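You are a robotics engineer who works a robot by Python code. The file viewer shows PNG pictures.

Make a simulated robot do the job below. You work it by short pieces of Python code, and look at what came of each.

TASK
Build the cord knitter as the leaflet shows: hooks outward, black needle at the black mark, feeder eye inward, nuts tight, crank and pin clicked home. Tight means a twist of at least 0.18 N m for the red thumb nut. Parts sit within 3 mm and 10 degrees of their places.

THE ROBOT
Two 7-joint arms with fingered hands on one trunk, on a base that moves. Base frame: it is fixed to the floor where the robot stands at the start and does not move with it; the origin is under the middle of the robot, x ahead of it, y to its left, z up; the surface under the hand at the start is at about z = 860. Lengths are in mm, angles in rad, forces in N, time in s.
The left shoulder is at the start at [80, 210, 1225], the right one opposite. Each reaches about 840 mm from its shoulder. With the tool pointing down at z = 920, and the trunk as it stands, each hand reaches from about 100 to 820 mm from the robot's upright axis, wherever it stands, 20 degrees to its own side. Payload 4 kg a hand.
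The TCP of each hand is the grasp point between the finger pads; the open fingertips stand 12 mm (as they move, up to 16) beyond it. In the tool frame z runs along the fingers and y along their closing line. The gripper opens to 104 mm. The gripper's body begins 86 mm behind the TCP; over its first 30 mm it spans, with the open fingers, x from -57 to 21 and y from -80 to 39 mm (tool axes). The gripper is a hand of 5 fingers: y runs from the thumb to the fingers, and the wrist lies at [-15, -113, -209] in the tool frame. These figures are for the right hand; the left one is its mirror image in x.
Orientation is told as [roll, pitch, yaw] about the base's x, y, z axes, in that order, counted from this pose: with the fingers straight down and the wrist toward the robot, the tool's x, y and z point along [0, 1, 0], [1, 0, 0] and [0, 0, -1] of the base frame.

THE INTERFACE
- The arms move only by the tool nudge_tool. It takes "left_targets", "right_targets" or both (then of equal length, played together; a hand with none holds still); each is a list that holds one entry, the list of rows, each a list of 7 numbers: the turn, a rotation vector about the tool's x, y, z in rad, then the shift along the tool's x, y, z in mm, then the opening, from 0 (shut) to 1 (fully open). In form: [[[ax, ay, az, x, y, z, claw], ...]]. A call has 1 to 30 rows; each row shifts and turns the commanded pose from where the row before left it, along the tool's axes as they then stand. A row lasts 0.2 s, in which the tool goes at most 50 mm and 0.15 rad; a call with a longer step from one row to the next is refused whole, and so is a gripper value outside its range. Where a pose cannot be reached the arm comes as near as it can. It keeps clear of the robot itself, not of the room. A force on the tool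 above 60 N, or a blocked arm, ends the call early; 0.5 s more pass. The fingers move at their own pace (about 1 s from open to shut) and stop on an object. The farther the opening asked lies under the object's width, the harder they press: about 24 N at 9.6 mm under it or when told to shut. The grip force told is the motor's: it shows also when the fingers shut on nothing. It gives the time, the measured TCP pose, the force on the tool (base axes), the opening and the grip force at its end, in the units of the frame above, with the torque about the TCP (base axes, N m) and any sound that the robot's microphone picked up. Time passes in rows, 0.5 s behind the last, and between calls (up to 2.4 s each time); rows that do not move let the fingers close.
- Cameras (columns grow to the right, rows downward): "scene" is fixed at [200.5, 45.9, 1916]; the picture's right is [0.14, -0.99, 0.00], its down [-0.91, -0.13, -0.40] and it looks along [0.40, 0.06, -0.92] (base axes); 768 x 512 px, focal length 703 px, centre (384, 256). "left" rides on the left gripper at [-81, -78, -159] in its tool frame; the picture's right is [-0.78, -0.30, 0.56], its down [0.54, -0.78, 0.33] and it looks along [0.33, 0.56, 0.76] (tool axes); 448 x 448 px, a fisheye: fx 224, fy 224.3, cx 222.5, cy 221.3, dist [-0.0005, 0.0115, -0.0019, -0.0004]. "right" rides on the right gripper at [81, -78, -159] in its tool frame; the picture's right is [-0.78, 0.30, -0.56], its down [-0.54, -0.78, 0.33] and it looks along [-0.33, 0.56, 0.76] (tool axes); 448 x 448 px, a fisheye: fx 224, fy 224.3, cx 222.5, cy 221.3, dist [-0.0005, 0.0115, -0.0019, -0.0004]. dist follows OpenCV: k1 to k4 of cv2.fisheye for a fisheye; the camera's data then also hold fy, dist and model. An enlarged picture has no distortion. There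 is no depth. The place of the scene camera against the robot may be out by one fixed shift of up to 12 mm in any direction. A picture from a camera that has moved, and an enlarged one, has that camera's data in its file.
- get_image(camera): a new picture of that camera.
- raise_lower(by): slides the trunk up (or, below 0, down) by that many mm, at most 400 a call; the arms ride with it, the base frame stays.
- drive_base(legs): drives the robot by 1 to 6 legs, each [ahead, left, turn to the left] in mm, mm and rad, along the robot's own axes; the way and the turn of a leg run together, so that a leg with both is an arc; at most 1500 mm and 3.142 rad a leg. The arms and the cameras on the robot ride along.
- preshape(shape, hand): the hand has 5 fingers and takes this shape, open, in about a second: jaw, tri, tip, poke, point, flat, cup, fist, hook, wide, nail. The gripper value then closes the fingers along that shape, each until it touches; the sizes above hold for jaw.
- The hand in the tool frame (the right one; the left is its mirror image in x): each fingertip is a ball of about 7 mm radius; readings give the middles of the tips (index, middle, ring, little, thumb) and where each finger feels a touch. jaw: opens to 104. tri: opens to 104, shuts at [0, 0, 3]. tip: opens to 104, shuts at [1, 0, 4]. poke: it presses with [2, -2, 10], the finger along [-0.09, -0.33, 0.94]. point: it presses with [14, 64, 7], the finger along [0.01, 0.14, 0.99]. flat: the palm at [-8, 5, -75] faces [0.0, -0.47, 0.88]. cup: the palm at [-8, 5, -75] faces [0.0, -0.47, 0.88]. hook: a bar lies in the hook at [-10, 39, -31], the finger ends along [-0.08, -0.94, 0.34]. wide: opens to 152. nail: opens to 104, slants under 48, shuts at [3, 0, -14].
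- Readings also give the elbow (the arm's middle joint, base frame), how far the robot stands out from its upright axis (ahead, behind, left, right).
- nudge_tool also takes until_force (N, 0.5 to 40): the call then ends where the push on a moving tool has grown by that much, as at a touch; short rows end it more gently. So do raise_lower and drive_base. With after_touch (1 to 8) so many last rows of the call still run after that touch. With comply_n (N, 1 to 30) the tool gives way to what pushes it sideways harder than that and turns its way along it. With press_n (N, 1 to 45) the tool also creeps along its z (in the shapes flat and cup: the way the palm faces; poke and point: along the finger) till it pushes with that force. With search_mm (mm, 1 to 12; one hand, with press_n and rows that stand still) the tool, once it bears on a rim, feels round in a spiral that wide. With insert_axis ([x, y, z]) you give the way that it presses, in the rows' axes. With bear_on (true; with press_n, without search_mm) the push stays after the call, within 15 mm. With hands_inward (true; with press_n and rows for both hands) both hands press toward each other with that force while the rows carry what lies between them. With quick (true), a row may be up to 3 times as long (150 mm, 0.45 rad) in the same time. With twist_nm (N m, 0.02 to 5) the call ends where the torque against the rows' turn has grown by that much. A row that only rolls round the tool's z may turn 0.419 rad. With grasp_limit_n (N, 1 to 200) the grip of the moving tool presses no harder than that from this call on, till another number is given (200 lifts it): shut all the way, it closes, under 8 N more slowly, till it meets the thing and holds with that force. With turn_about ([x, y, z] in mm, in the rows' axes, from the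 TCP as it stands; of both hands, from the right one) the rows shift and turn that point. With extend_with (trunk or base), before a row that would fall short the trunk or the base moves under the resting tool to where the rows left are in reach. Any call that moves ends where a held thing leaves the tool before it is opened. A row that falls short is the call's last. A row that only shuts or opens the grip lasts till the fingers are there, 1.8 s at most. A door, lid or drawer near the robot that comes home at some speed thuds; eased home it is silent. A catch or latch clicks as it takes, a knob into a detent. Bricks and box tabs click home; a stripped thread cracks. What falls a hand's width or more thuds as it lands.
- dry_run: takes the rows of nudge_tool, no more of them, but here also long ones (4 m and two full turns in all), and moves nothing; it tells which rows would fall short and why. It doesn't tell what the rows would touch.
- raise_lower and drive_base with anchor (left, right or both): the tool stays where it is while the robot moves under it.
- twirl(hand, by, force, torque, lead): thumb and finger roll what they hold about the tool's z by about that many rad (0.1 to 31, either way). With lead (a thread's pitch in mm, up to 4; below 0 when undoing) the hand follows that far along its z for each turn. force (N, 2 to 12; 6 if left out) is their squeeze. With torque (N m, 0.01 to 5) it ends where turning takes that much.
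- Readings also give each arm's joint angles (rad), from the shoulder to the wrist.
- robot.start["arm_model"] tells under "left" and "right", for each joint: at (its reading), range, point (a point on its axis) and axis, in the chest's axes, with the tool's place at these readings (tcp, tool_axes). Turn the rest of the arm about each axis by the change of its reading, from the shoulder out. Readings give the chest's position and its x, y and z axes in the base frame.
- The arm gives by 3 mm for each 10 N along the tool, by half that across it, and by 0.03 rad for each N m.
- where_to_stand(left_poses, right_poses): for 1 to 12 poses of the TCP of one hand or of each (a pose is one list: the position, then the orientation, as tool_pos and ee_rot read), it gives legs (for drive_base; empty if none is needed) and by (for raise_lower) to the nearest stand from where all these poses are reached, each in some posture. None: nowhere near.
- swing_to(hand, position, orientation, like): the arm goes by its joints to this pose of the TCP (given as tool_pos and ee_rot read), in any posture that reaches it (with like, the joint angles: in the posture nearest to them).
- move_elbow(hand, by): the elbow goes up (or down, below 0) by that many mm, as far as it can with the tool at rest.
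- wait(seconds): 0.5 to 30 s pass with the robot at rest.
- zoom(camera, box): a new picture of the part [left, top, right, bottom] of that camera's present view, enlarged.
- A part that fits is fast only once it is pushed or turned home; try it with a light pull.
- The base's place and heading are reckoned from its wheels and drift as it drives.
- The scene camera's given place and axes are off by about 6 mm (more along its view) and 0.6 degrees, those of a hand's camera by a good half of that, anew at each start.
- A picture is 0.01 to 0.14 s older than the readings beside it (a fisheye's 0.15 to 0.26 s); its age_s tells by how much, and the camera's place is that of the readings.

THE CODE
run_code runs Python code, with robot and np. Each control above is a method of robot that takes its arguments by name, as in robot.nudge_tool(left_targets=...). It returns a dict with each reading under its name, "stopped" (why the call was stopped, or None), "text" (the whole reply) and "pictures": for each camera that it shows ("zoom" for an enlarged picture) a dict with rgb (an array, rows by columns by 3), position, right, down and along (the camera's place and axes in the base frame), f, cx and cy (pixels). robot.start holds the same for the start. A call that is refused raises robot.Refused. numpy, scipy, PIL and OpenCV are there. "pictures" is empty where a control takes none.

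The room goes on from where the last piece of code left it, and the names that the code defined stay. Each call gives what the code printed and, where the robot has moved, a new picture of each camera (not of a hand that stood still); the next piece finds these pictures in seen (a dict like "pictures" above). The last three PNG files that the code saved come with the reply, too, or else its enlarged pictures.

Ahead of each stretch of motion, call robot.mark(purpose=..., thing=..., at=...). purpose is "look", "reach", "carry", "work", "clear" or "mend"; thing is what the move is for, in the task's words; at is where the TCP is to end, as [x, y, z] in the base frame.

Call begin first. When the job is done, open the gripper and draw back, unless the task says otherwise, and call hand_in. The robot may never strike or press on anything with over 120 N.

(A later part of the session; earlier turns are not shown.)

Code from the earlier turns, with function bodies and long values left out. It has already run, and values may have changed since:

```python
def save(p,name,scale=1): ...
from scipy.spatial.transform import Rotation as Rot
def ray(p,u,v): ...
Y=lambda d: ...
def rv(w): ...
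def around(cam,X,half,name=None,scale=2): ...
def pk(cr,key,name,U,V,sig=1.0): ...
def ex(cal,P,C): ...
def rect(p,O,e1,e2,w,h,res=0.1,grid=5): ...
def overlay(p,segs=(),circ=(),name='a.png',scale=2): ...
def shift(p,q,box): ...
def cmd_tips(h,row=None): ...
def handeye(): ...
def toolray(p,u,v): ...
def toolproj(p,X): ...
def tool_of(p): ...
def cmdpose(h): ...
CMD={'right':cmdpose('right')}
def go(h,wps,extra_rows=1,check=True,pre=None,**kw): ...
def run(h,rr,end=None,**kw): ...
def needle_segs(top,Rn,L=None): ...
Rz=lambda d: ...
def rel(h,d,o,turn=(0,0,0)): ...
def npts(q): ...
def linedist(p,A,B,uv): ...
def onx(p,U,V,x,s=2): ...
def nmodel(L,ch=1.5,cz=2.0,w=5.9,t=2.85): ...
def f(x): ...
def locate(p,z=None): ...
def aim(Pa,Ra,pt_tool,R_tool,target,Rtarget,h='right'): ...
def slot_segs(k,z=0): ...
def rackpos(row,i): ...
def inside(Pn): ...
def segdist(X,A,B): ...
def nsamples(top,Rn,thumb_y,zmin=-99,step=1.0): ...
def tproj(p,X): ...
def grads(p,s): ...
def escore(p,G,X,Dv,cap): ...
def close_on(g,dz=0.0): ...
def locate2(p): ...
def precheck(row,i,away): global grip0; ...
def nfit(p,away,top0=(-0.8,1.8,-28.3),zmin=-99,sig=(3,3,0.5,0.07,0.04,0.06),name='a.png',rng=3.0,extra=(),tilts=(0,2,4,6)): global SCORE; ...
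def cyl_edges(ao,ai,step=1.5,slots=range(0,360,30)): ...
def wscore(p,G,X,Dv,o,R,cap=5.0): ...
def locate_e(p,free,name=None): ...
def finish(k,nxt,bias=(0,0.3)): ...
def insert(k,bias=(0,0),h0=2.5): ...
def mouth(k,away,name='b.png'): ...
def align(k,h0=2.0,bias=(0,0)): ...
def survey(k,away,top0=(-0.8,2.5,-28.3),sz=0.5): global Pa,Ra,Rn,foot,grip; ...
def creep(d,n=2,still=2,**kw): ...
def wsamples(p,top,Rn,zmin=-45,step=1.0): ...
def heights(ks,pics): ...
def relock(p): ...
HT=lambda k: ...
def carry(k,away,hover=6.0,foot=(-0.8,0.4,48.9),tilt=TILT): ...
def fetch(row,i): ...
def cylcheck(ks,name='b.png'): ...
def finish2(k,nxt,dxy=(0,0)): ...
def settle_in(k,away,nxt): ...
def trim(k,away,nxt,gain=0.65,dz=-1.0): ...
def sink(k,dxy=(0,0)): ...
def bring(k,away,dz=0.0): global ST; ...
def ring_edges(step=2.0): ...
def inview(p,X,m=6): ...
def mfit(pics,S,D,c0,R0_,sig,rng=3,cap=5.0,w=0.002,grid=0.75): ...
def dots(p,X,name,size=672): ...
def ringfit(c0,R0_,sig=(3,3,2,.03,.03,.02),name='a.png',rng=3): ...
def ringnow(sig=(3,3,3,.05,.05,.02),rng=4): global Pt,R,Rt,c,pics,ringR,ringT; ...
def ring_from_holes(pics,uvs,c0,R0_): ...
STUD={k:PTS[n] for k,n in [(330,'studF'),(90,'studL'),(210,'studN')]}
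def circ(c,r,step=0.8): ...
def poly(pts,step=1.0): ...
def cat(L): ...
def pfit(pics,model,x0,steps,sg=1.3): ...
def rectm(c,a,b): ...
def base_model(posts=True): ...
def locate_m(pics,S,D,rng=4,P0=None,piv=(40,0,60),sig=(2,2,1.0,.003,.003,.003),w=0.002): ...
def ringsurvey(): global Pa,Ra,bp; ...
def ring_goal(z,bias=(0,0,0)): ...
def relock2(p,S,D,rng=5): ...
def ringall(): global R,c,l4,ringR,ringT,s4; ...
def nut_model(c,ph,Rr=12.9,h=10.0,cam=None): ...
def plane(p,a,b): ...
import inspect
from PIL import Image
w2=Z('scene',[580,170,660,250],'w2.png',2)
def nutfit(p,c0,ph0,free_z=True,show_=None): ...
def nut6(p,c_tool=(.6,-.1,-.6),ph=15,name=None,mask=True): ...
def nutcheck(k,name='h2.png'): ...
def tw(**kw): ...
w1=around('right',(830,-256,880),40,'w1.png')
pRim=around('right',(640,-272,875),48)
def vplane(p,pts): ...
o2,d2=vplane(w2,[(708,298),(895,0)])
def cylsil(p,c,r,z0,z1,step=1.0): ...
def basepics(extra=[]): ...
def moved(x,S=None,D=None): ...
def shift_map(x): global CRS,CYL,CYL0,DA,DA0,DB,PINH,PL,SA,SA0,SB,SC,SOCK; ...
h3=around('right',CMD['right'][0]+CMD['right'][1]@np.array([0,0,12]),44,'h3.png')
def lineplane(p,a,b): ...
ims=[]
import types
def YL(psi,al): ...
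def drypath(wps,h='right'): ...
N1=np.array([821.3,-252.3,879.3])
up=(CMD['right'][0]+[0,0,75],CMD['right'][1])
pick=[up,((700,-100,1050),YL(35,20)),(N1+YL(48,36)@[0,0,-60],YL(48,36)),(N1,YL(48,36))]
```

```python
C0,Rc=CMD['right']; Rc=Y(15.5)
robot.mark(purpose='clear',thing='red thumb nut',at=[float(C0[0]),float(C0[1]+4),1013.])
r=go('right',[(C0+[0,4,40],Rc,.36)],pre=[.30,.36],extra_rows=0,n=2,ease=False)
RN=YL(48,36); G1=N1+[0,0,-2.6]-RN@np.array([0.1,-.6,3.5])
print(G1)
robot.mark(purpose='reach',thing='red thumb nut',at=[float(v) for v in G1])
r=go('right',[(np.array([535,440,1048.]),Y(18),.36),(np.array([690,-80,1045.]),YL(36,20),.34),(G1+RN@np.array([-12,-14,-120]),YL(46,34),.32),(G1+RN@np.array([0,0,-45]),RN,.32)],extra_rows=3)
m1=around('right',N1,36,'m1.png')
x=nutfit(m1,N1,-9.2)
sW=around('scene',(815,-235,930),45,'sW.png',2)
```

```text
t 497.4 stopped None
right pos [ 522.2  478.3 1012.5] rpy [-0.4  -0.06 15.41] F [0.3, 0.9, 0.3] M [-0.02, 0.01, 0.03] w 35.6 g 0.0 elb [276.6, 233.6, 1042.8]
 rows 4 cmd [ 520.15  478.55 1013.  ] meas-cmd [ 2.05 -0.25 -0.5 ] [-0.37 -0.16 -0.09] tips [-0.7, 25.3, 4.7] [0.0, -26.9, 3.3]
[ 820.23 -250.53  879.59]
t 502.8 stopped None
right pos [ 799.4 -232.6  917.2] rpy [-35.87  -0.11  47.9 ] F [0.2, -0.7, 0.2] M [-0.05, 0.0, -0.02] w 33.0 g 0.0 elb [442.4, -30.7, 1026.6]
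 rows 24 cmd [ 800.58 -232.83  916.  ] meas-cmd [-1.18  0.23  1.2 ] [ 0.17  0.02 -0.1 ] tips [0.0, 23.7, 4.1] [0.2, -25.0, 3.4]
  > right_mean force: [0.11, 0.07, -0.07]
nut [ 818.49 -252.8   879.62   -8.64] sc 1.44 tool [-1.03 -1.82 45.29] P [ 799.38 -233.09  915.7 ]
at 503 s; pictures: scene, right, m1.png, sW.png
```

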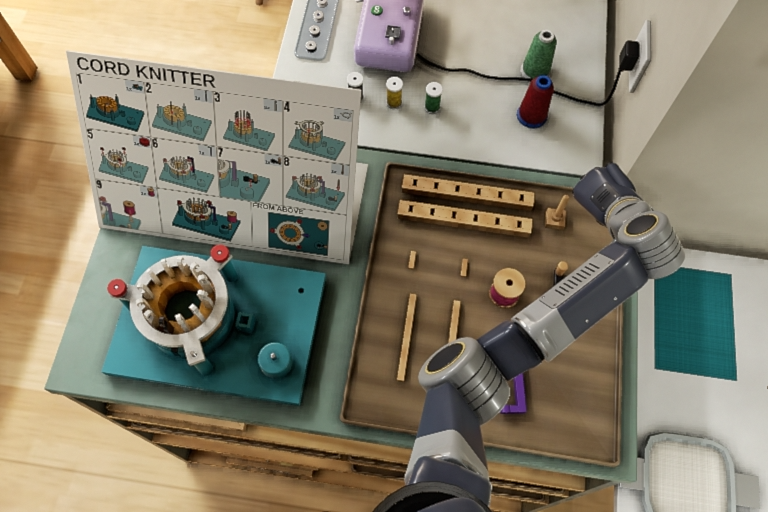

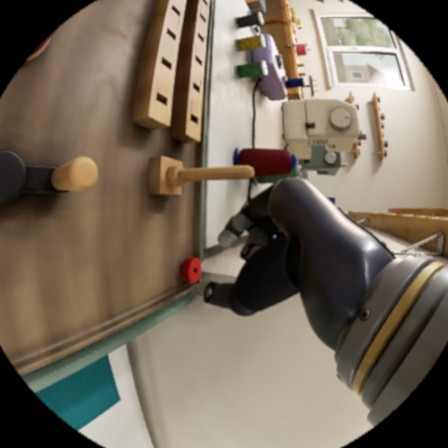

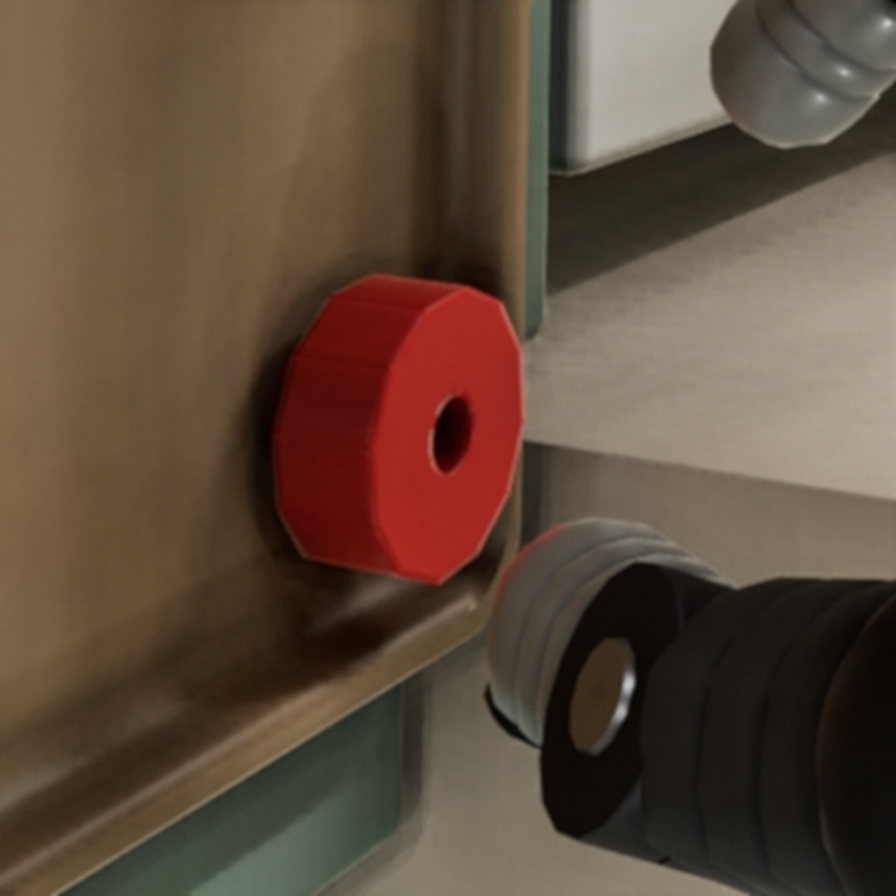

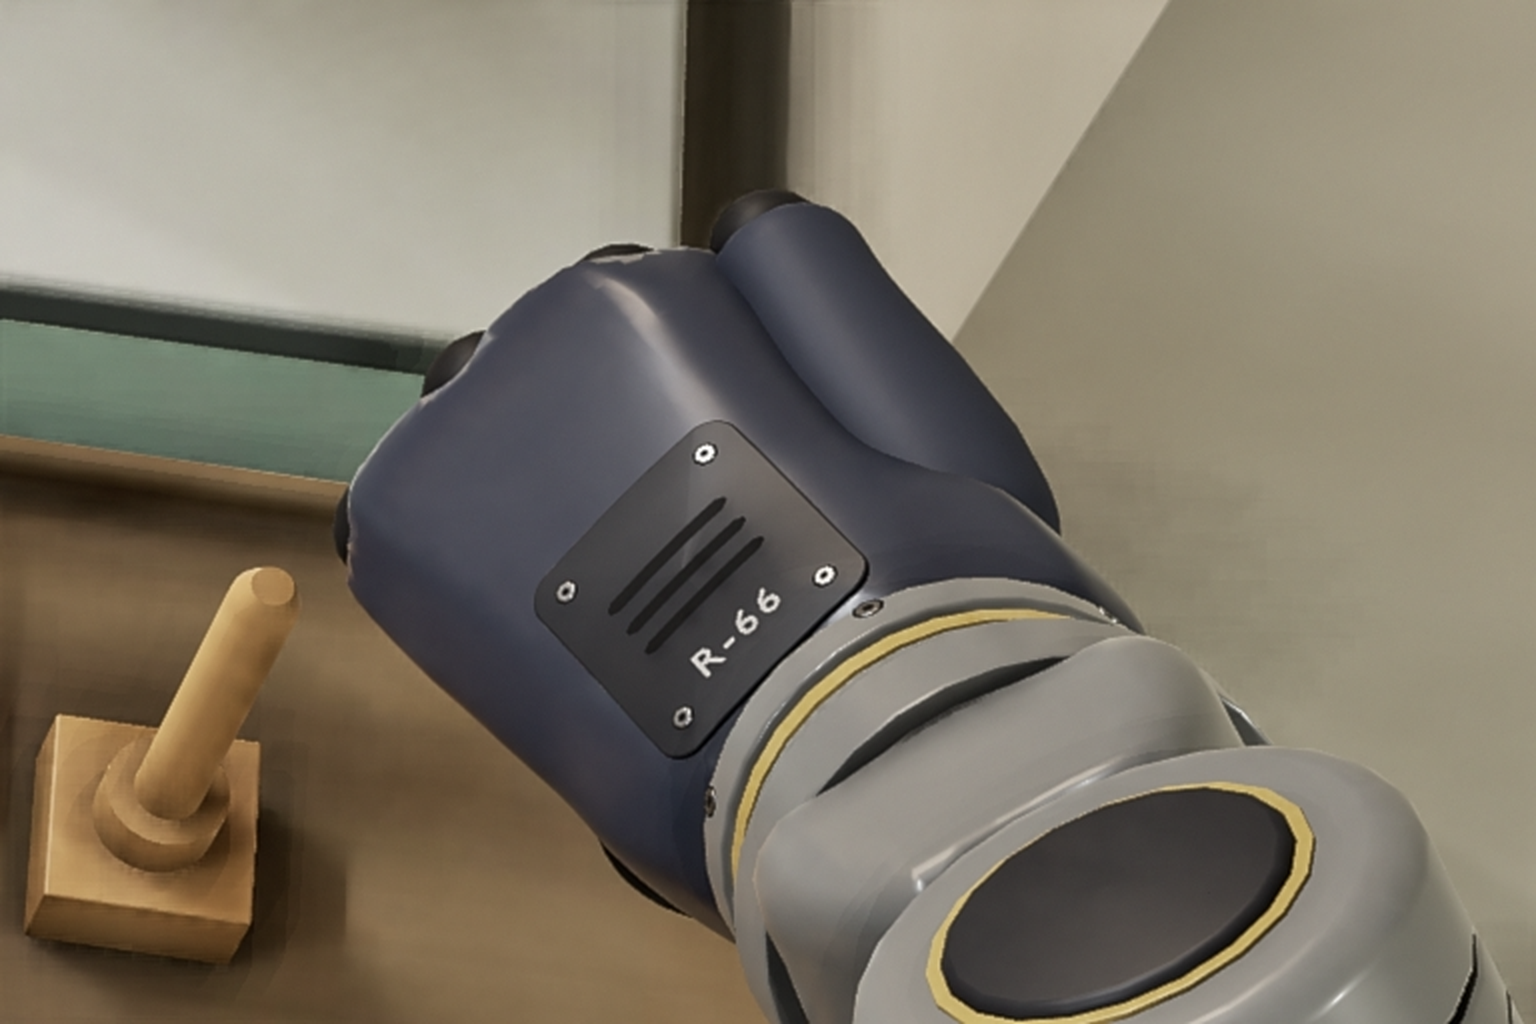

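```python
o3,d3=vplane(m1,[(530,442),(894,497)])
t=np.linalg.solve(np.c_[d3,-d2],o2-o3); WALL=o3+t[0]*d3; print('wall corner',WALL,'rel nut (hand cam)',WALL-x[:2])
pPin2=around('right',(780,-162,920),48,'pPin2.png'); pCr2=around('right',(668,-171,890),48,'pCr2.png')
P,R=tool_of(m1); Pg=P+(x[:3]+[0,0,-2.6]-(P+R@np.array([0.1,-.6,3.5])))
print('grasp',Pg,'pin top in tool at grasp',R.T@(np.array([780.4,-161.6,948.6])-Pg))
for z in (880,900,920,940,960): print(z,'wall apex in tool',R.T@(np.r_[WALL,z]-Pg))
ims=[rect(p,(x[0]+10,x[1]-10,872),(0,-1,0),(1,0,0),50,50,res=0.1,grid=5) for p in (m1,w2)]
Image.fromarray(np.hstack(ims)).save('d.png')
```

```text
az -19.266546865399082
   az -19.147337299136414
wall corner [ 859.59 -266.42] rel nut (hand cam) [ 41.1  -13.62]
grasp [ 817.43 -251.03  879.91] pin top in tool at grasp [  30.57   41.53 -106.9 ]
880 wall apex in tool [-33.72  16.88  24.34]
900 wall apex in tool [-45.45  16.89   8.14]
920 wall apex in tool [-57.19  16.91  -8.06]
940 wall apex in tool [-68.92  16.93 -24.26]
960 wall apex in tool [-80.65  16.94 -40.46]
at 503 s; pictures: pPin2.png, pCr2.png, d.png
```

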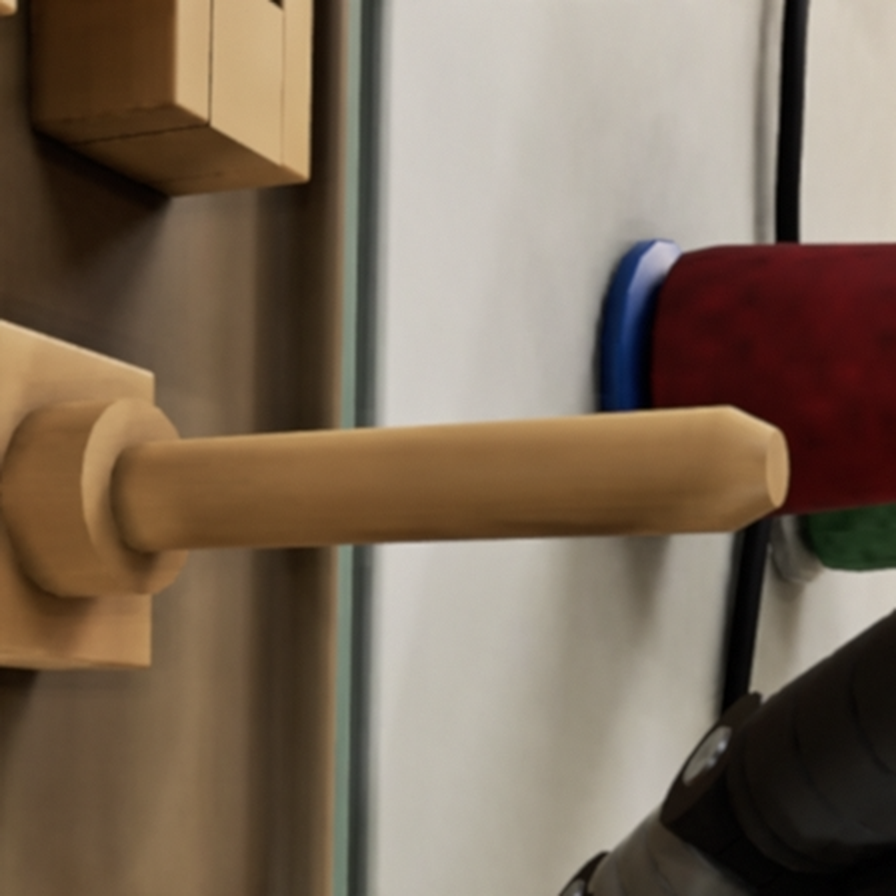

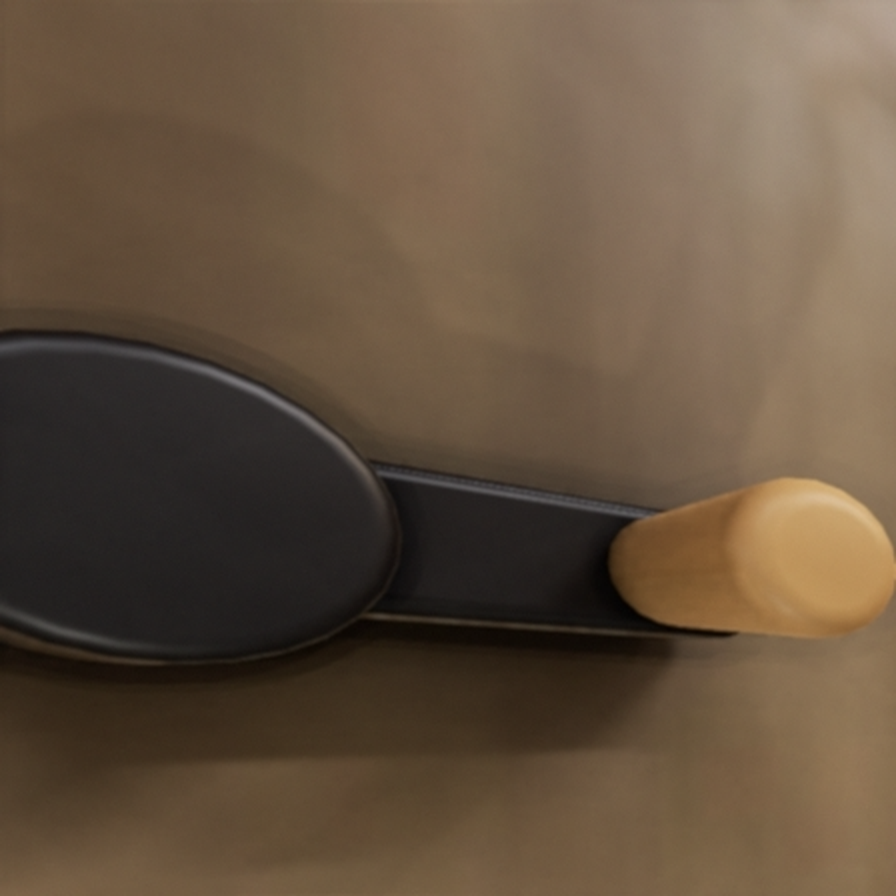

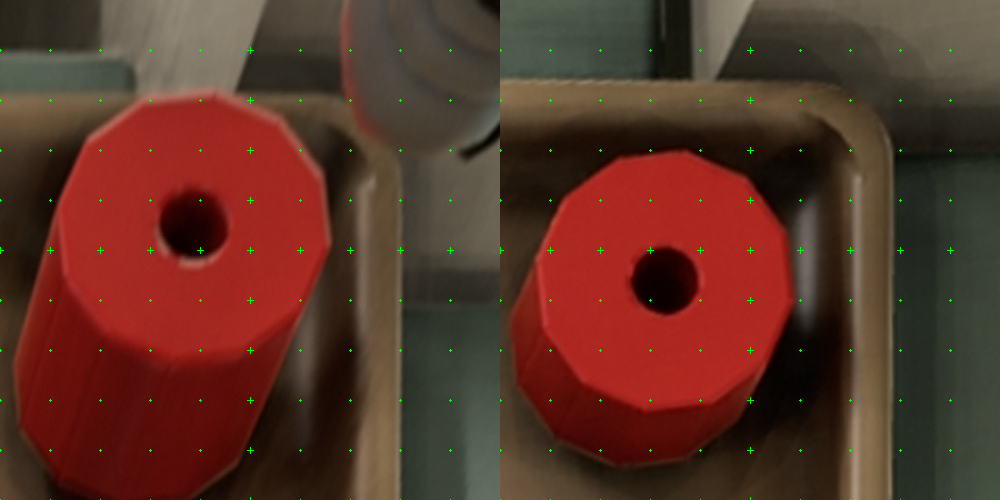

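```python
RN=YL(48,31); N1c=np.array([820.2,-252.6,879.5]); G1=N1c+[0,0,-2.6]-RN@np.array([0.1,-.6,3.5])
r=go('right',[(G1+RN@np.array([0,0,-26]),RN,.31),(G1+[0,0,11],RN,.30)],extra_rows=3,n=5,until_force=3)
m2=around('right',N1,36,'m1.png')
x=nutfit(m2,N1c,-9.2)
P,R=tool_of(m2)
for i in (0,4): print('tip rel nut',P+R@np.array(r['right_fingertips'][i])-x[:3])
```

```text
t 505.1 stopped None
right pos [ 819.4 -252.4  889.2] rpy [-31.17   0.11  47.9 ] F [-0.8, -0.4, 0.5] M [-0.04, -0.05, 0.02] w 30.8 g 0.2 elb [459.7, -60.1, 1052.0]
 rows 8 cmd [ 819.15 -251.1   890.75] meas-cmd [ 0.25 -1.3  -1.55] [-0.16 -0.08 -0.07] tips [-0.6, 22.5, 4.0] [0.3, -24.5, 3.7]
  > right_mean force: [0.04, -0.08, 0.29]
nut [ 820.26 -252.95  879.83   -7.29] sc 1.18 tool [ 4.61 -0.74  8.76] P [ 820.32 -251.99  889.7 ]
tip rel nut [17.06 15.92  6.75]
tip rel nut [-15.13 -18.34   6.58]
at 505 s; pictures: scene, right, m1.png
```

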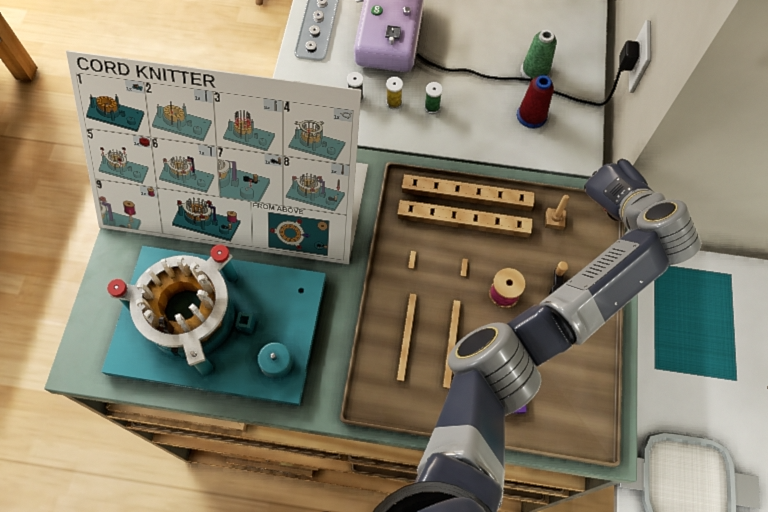

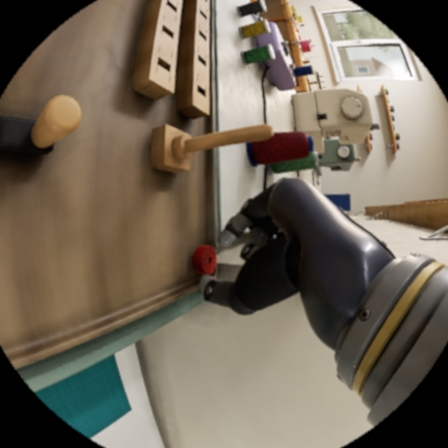

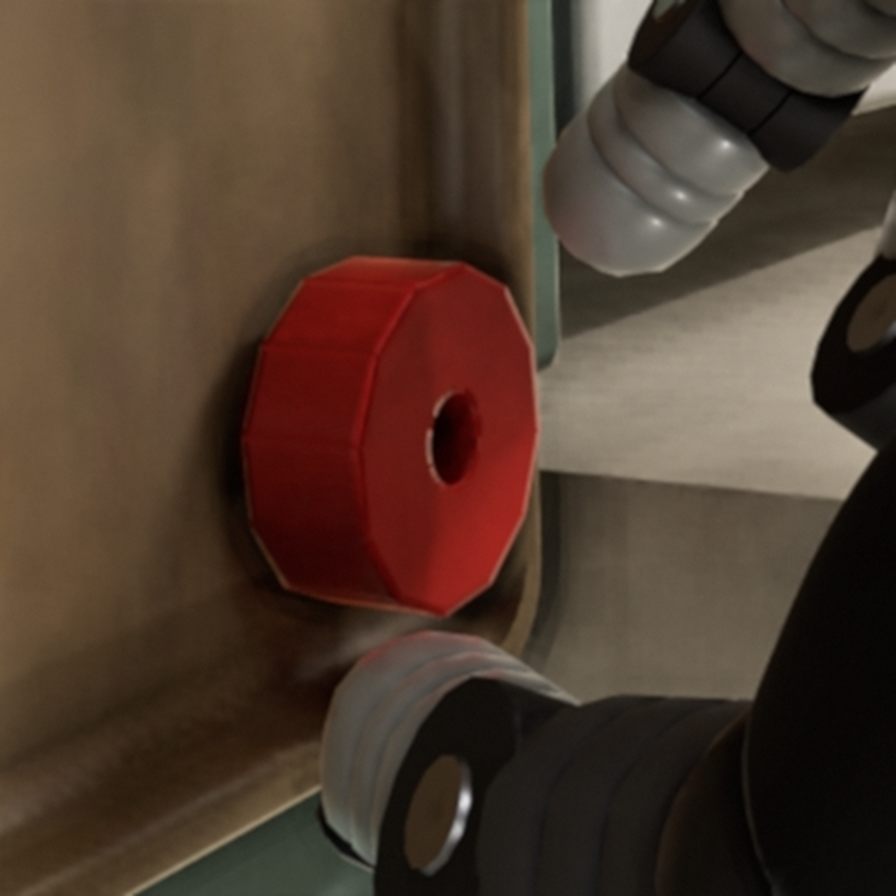

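```python
C0,Rc=CMD['right']
d1=np.array([-.7,.9,-4.5]); d2=np.array([0,0,-2.5]); d3=np.array([0,0,-1.2])
r=run('right',[rel('right',d1,.27),rel('right',d2,.27),rel('right',d3,.27),rel('right',(0,0,-.8),.27),rel('right',(0,0,0),.27),rel('right',(0,0,0),.27)],until_force=2.5)
m2=around('right',N1,36,'m1.png')
x=nutfit(m2,N1c,-9.2)
P,R=tool_of(m2)
for i in (0,4): print('tip rel nut',P+R@np.array(r['right_fingertips'][i])-x[:3])
```

```text
t 506.6 stopped None
right pos [ 817.  -249.4  882.5] rpy [-31.17   0.11  47.9 ] F [0.7, 0.8, -0.4] M [0.01, 0.0, -0.05] w 26.7 g 0.1 elb [451.7, -59.3, 1044.9]
 rows 6 cmd [ 818.45 -250.1   881.85] meas-cmd [-1.45  0.7   0.65] [-0.17 -0.09 -0.08] tips [0.4, 21.2, 4.2] [0.0, -22.1, 3.1]
  > right_mean force: [-0.27, 0.1, -0.02]
  > right_touch: [-, -, -, -, [-3.4, -24.1, 12.1]]
nut [ 820.61 -251.99  879.36   -7.81] sc 1.18 tool [-2.33 -1.28  3.8 ] P [ 818.52 -248.39  881.4 ]
tip rel nut [13.48 18.11 -1.79]
tip rel nut [-15.7  -13.88  -0.58]
at 507 s; pictures: scene, right, m1.png
```

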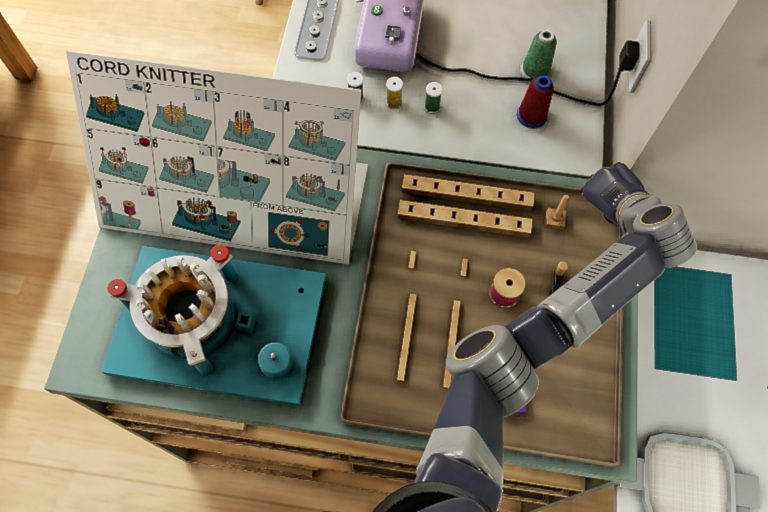

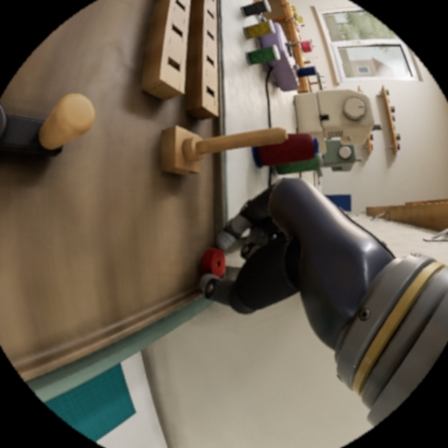

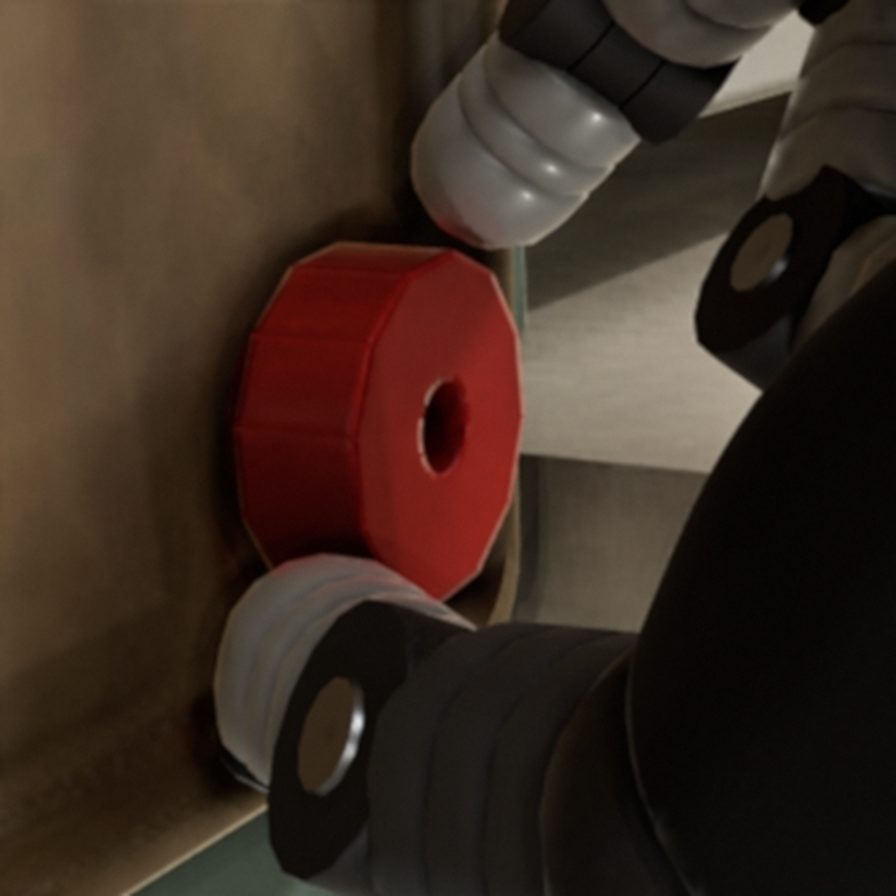

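```python
C0,Rc=CMD['right']; d=np.array([0.3,-0.3,-1.6])
rows=[rel('right',d*.4,.22),rel('right',d*.6,.2)]+[rel('right',(0,0,0),0.0)]*5
r=run('right',rows,end=(C0+d,Rc),grasp_limit_n=5)
m2=around('right',N1,36,'m1.png')
x=nutfit(m2,N1c,-9.2)
P,R=tool_of(m2)
for i in (0,4): print('tip rel nut',P+R@np.array(r['right_fingertips'][i])-x[:3])
```

```text
t 508.2 stopped None
right pos [ 817.6 -250.5  881.8] rpy [-31.28   0.06  47.9 ] F [-0.8, -0.2, 1.8] M [0.02, 0.02, 0.01] w 24.3 g 5.0 elb [458.9, -60.3, 1047.6]
 rows 7 cmd [ 818.75 -250.4   880.25] meas-cmd [-1.15 -0.1   1.55] [-0.2  -0.21 -0.08] tips [1.1, 15.7, 3.4] [0.4, -19.2, 1.9]
  > right_mean force: [-0.38, -0.12, 0.99]
  > right_touch: [[-0.9, 12.1, 4.1], -, -, -, [-2.6, -13.3, 4.1]]
nut [ 820.92 -254.26  879.71   -7.9 ] sc 0.99 tool [-3.09 -1.26  3.79] P [ 818.34 -250.24  881.35]
tip rel nut [ 8.56 15.12 -1.85]
tip rel nut [-14.97 -10.65  -0.18]
at 508 s; pictures: scene, m1.png
```

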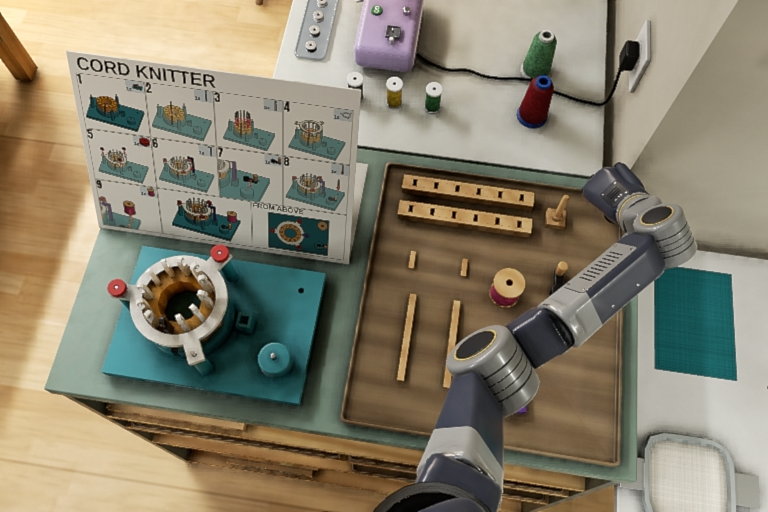

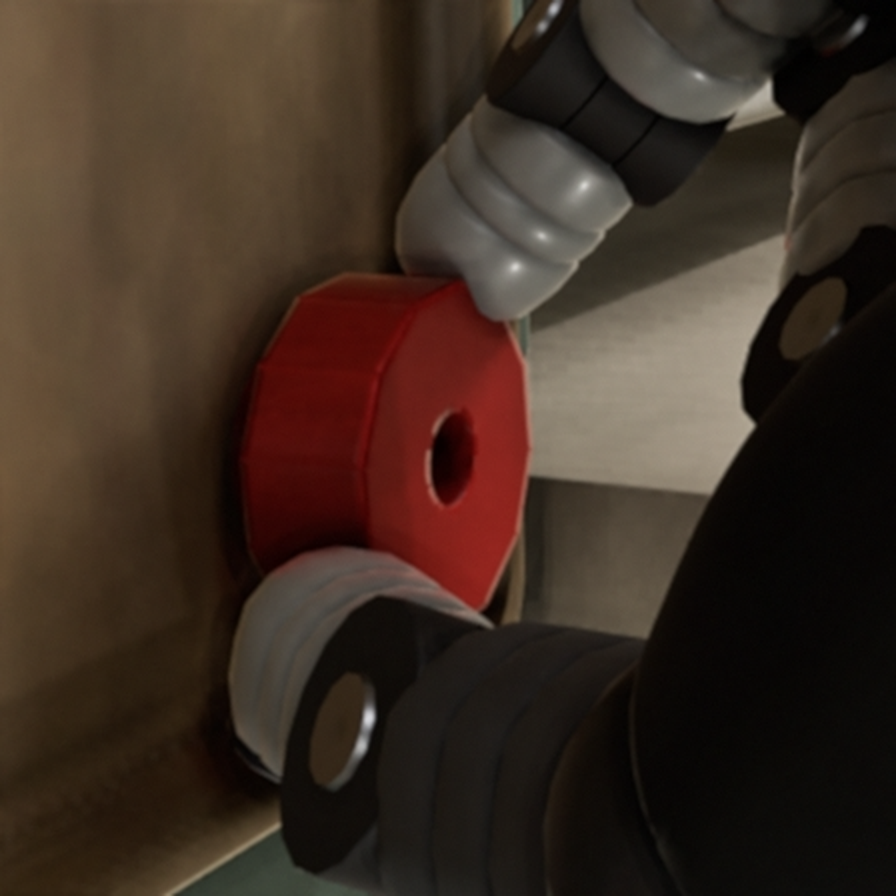

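```python
C0,Rc=CMD['right']; Pe=C0+[-56,11,1.2]
robot.mark(purpose='carry',thing='red thumb nut',at=[float(v) for v in Pe])
r=go('right',[(C0+[-7,4,1.2],Rc,0),(Pe,Rc,0)],extra_rows=2,vmax=14,until_force=5)
N1b=x[:3]+[-56,11,0]
m2=around('right',N1b,36,'m1.png')
x=nutfit(m2,N1b,-8,show_='d.png')
P,R=tool_of(m2)
for i in (0,4): print('tip rel nut',P+R@np.array(r['right_fingertips'][i])-x[:3])
```

```text
t 511.1 stopped None
right pos [ 761.6 -239.5  882.2] rpy [-31.28   0.06  47.9 ] F [-0.1, -0.2, 0.4] M [0.01, 0.01, 0.0] w 20.4 g 5.0 elb [427.0, -31.8, 1006.1]
 rows 8 cmd [ 762.8  -239.3   881.45] meas-cmd [-1.2  -0.2   0.75] [-0.21 -0.21 -0.08] tips [0.2, 15.1, 4.7] [-0.1, -17.3, 3.1]
  > right_mean force: [-0.34, 0.07, 0.0]
  > right_touch: [[-0.4, 10.6, 4.6], -, -, -, [-1.9, -13.0, 3.7]]
nut [ 773.07 -246.83  876.39   -7.35] sc 0.86 tool [-7.91  1.94 11.22] P [ 762.44 -239.84  881.9 ]
tip rel nut [ 1.17 16.68  1.39]
tip rel nut [-20.97  -6.98   2.91]
at 511 s; pictures: scene, right, m1.png, d.png
```

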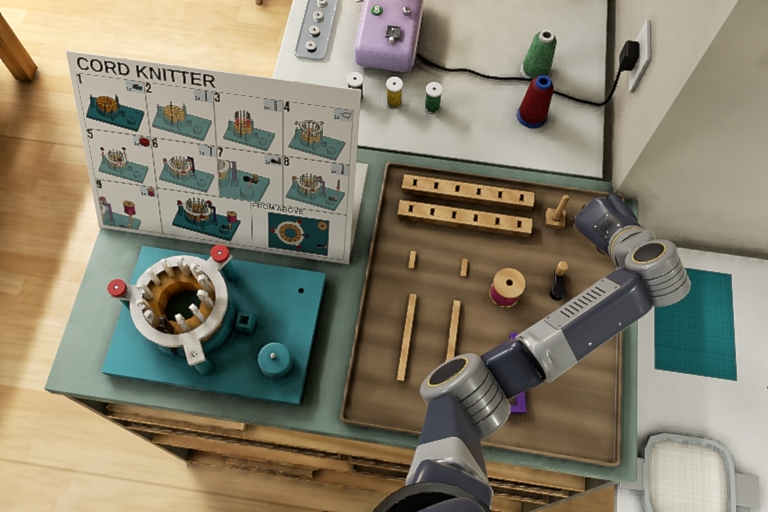

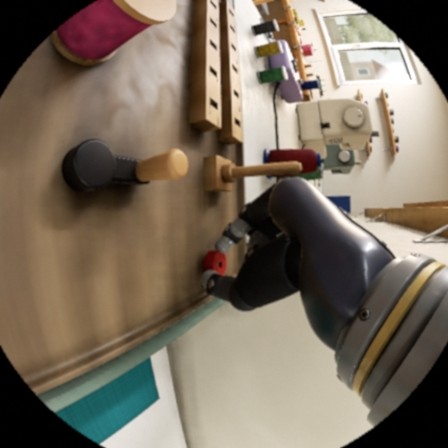

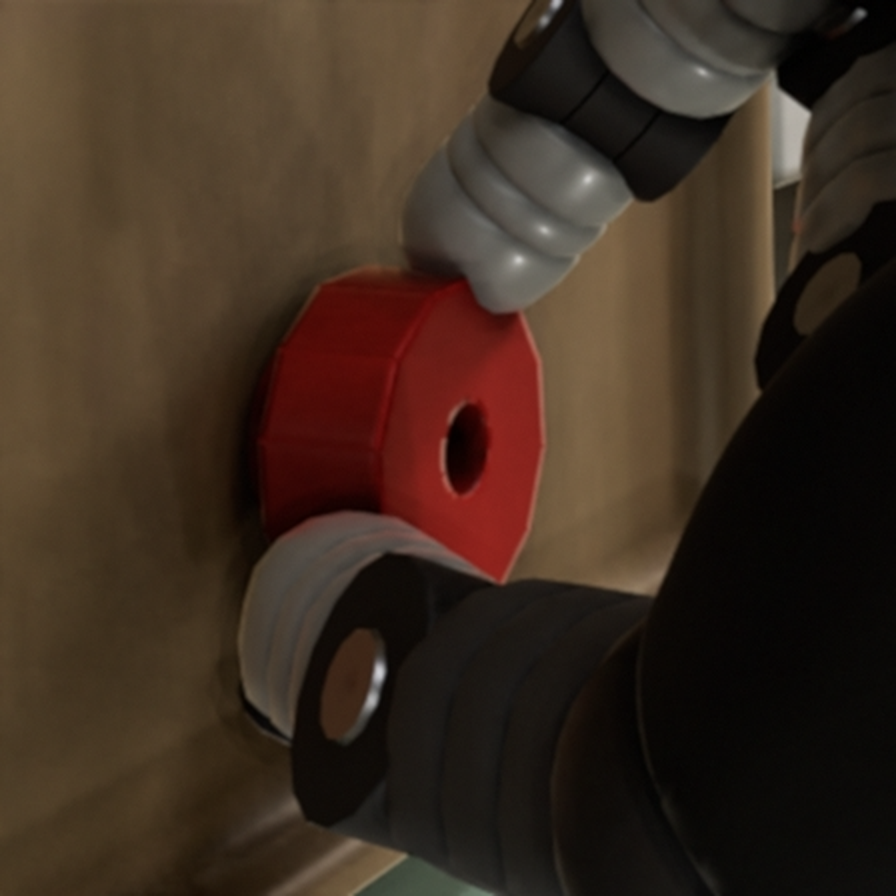

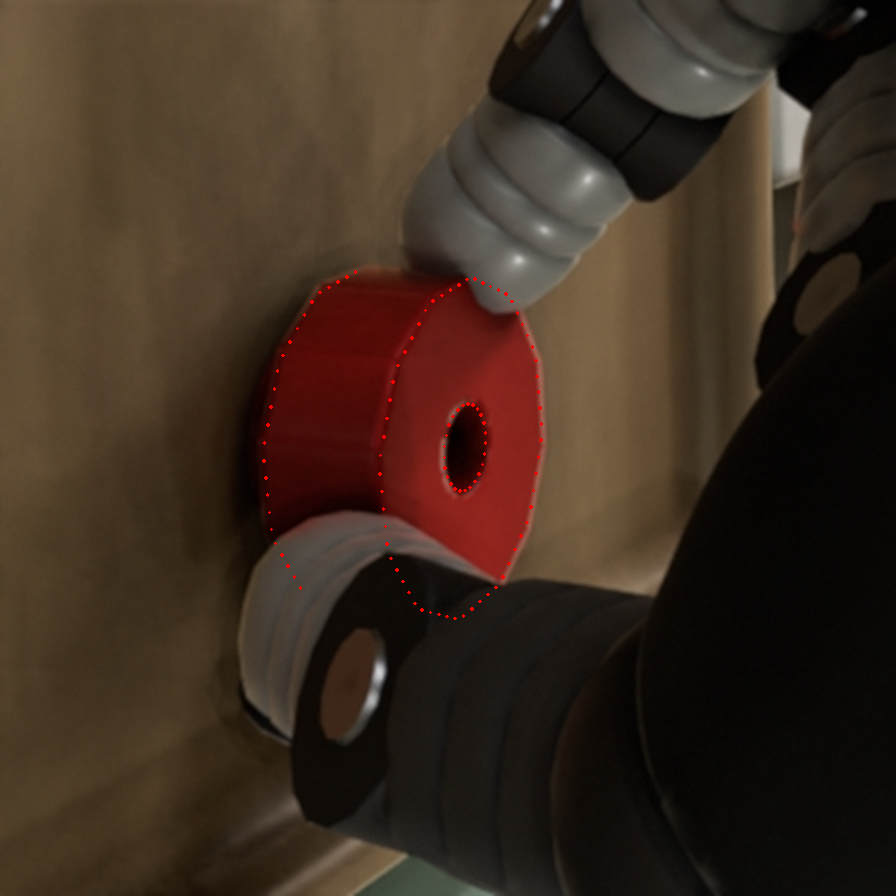

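```python
C0,Rc=CMD['right']; N1b=np.array([767.3,-243.7,879.4]); R=Y(7.5)
P=N1b-R@np.array([0.1,-.6,0]); P[2]=890
robot.mark(purpose='reach',thing='red thumb nut',at=[float(P[0]),float(P[1]),878.8])
r=go('right',[(P,R,.38)],pre=[.28,.36],extra_rows=3)
m1=around('right',N1b,36,'m1.png')
x=nutfit(m1,N1b,-8,show_='d.png')
```

```text
t 514.9 stopped None
right pos [ 769.  -243.8  889.5] rpy [-0.23  0.17  7.56] F [0.0, -0.6, -0.6] M [-0.02, -0.02, 0.01] w 39.7 g 0.0 elb [462.9, -46.2, 1057.0]
 rows 14 cmd [ 767.91 -243.72  890.  ] meas-cmd [ 1.09 -0.08 -0.5 ] [-0.25  0.14  0.06] tips [0.6, 26.8, 4.6] [-0.5, -27.3, 2.8]
  > right_mean force: [0.25, -0.4, -0.32]
nut [ 768.1  -241.57  879.88  -12.47] sc 1.38 tool [ 1.75 -0.53  9.52] P [ 768.88 -243.24  889.4 ]
at 515 s; pictures: scene, right, m1.png, d.png
```

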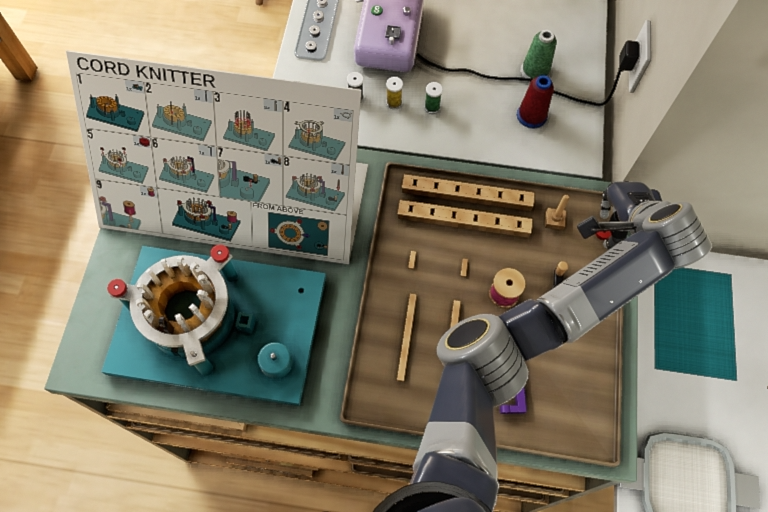

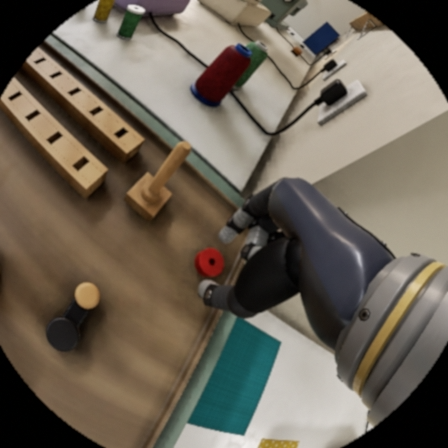

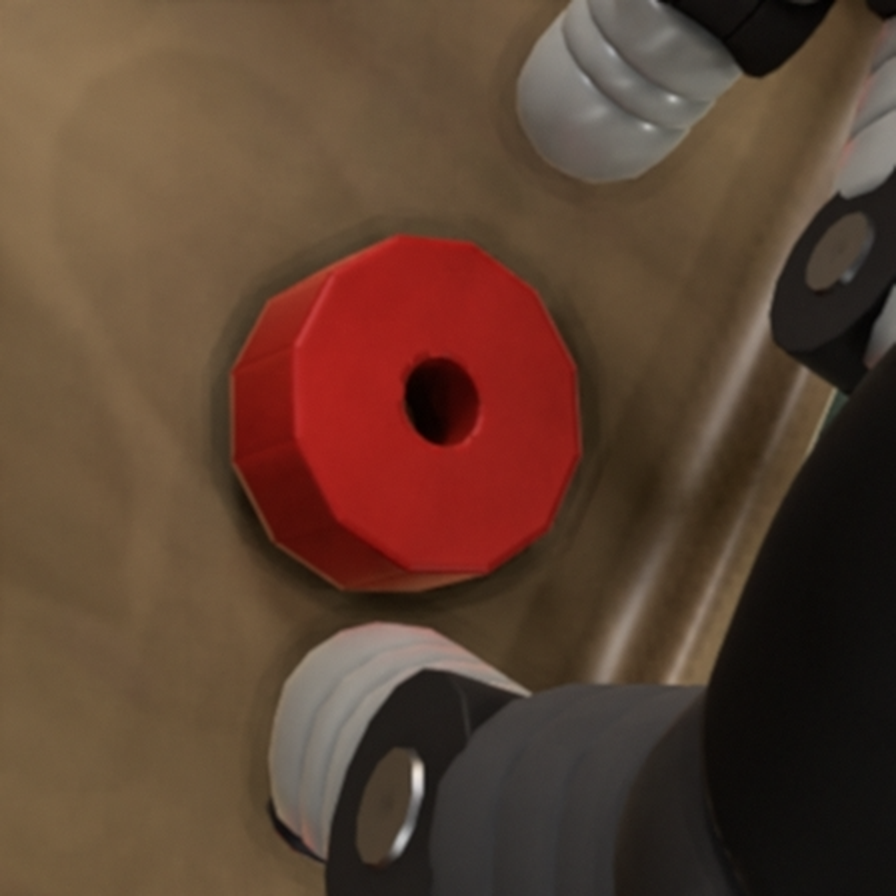

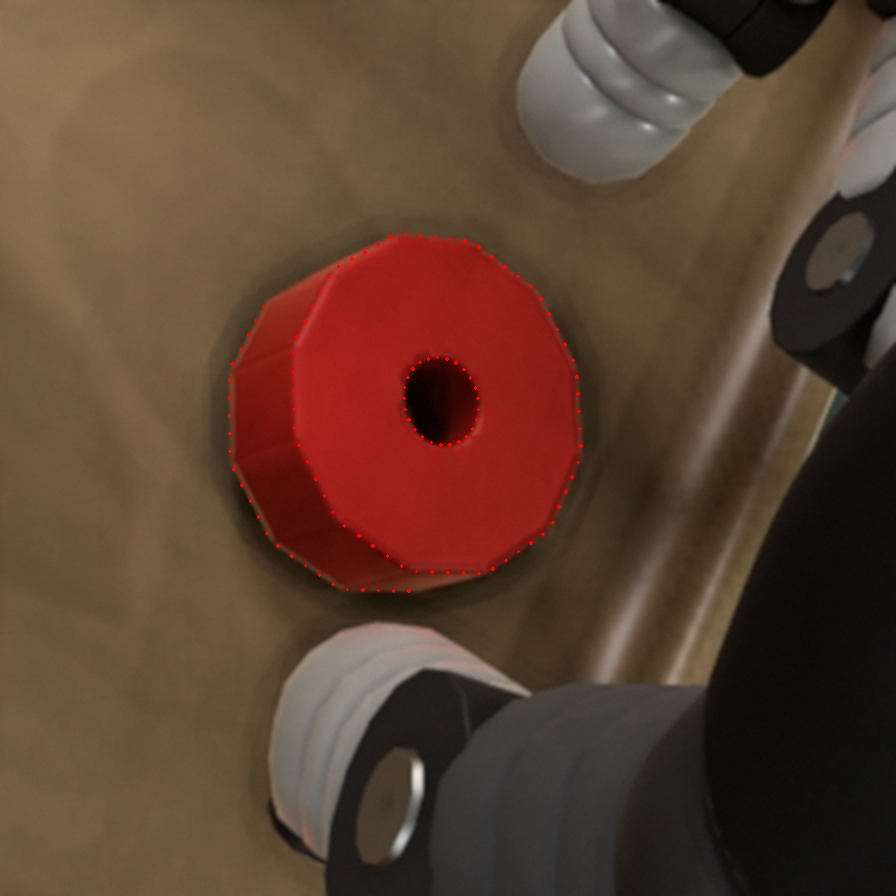

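```python
C0,Rc=CMD['right']; d=Rc@np.array([1.2,0,0])+[0,0,-11.0]; R=Y(3)
r=go('right',[(C0+d,R,.33)],extra_rows=1,n=4)
r=run('right',[rel('right',(0,0,0),0.0)]*5,end=CMD['right'],grasp_limit_n=6.5)
m3=around('right',N1b,36,'m3.png')
cn,Qn=nut6(m3)
pPin3=around('right',(780,-162,905),48); pCr3=around('right',(668,-171,890),48)
```

```text
t 516.1 stopped None
right pos [ 767.  -242.6  878.4] rpy [0.06 0.   2.86] F [-0.4, 0.1, 0.9] M [0.01, 0.0, -0.02] w 35.0 g 0.1 elb [461.3, -35.8, 1047.4]
 rows 5 cmd [ 767.75 -242.53  879.  ] meas-cmd [-0.75 -0.07 -0.6 ] [ 0.06  0.   -0.14] tips [-0.1, 23.6, 3.8] [0.1, -24.8, 2.2]
t 518.4 stopped None
right pos [ 767.  -242.7  878.7] rpy [ 0.17 -0.06  2.92] F [-1.0, -0.4, -0.3] M [-0.01, 0.01, 0.02] w 19.7 g 6.7 elb [461.3, -35.8, 1047.4]
 rows 5 cmd [ 767.75 -242.53  879.  ] meas-cmd [-0.75 -0.17 -0.3 ] [ 0.17 -0.05 -0.08] tips [-0.3, 15.8, 3.5] [0.6, -19.4, 2.7]
  > right_mean force: [-0.01, 0.03, 0.19]
  > right_touch: [[1.6, 11.4, 3.8], -, -, -, [-0.3, -12.5, 3.4]]
nut in tool [ 0.71 -1.01 -0.82 -0.87 -0.66 17.6 ] sc 1.24
at 518 s; pictures: scene, right, m3.png
```

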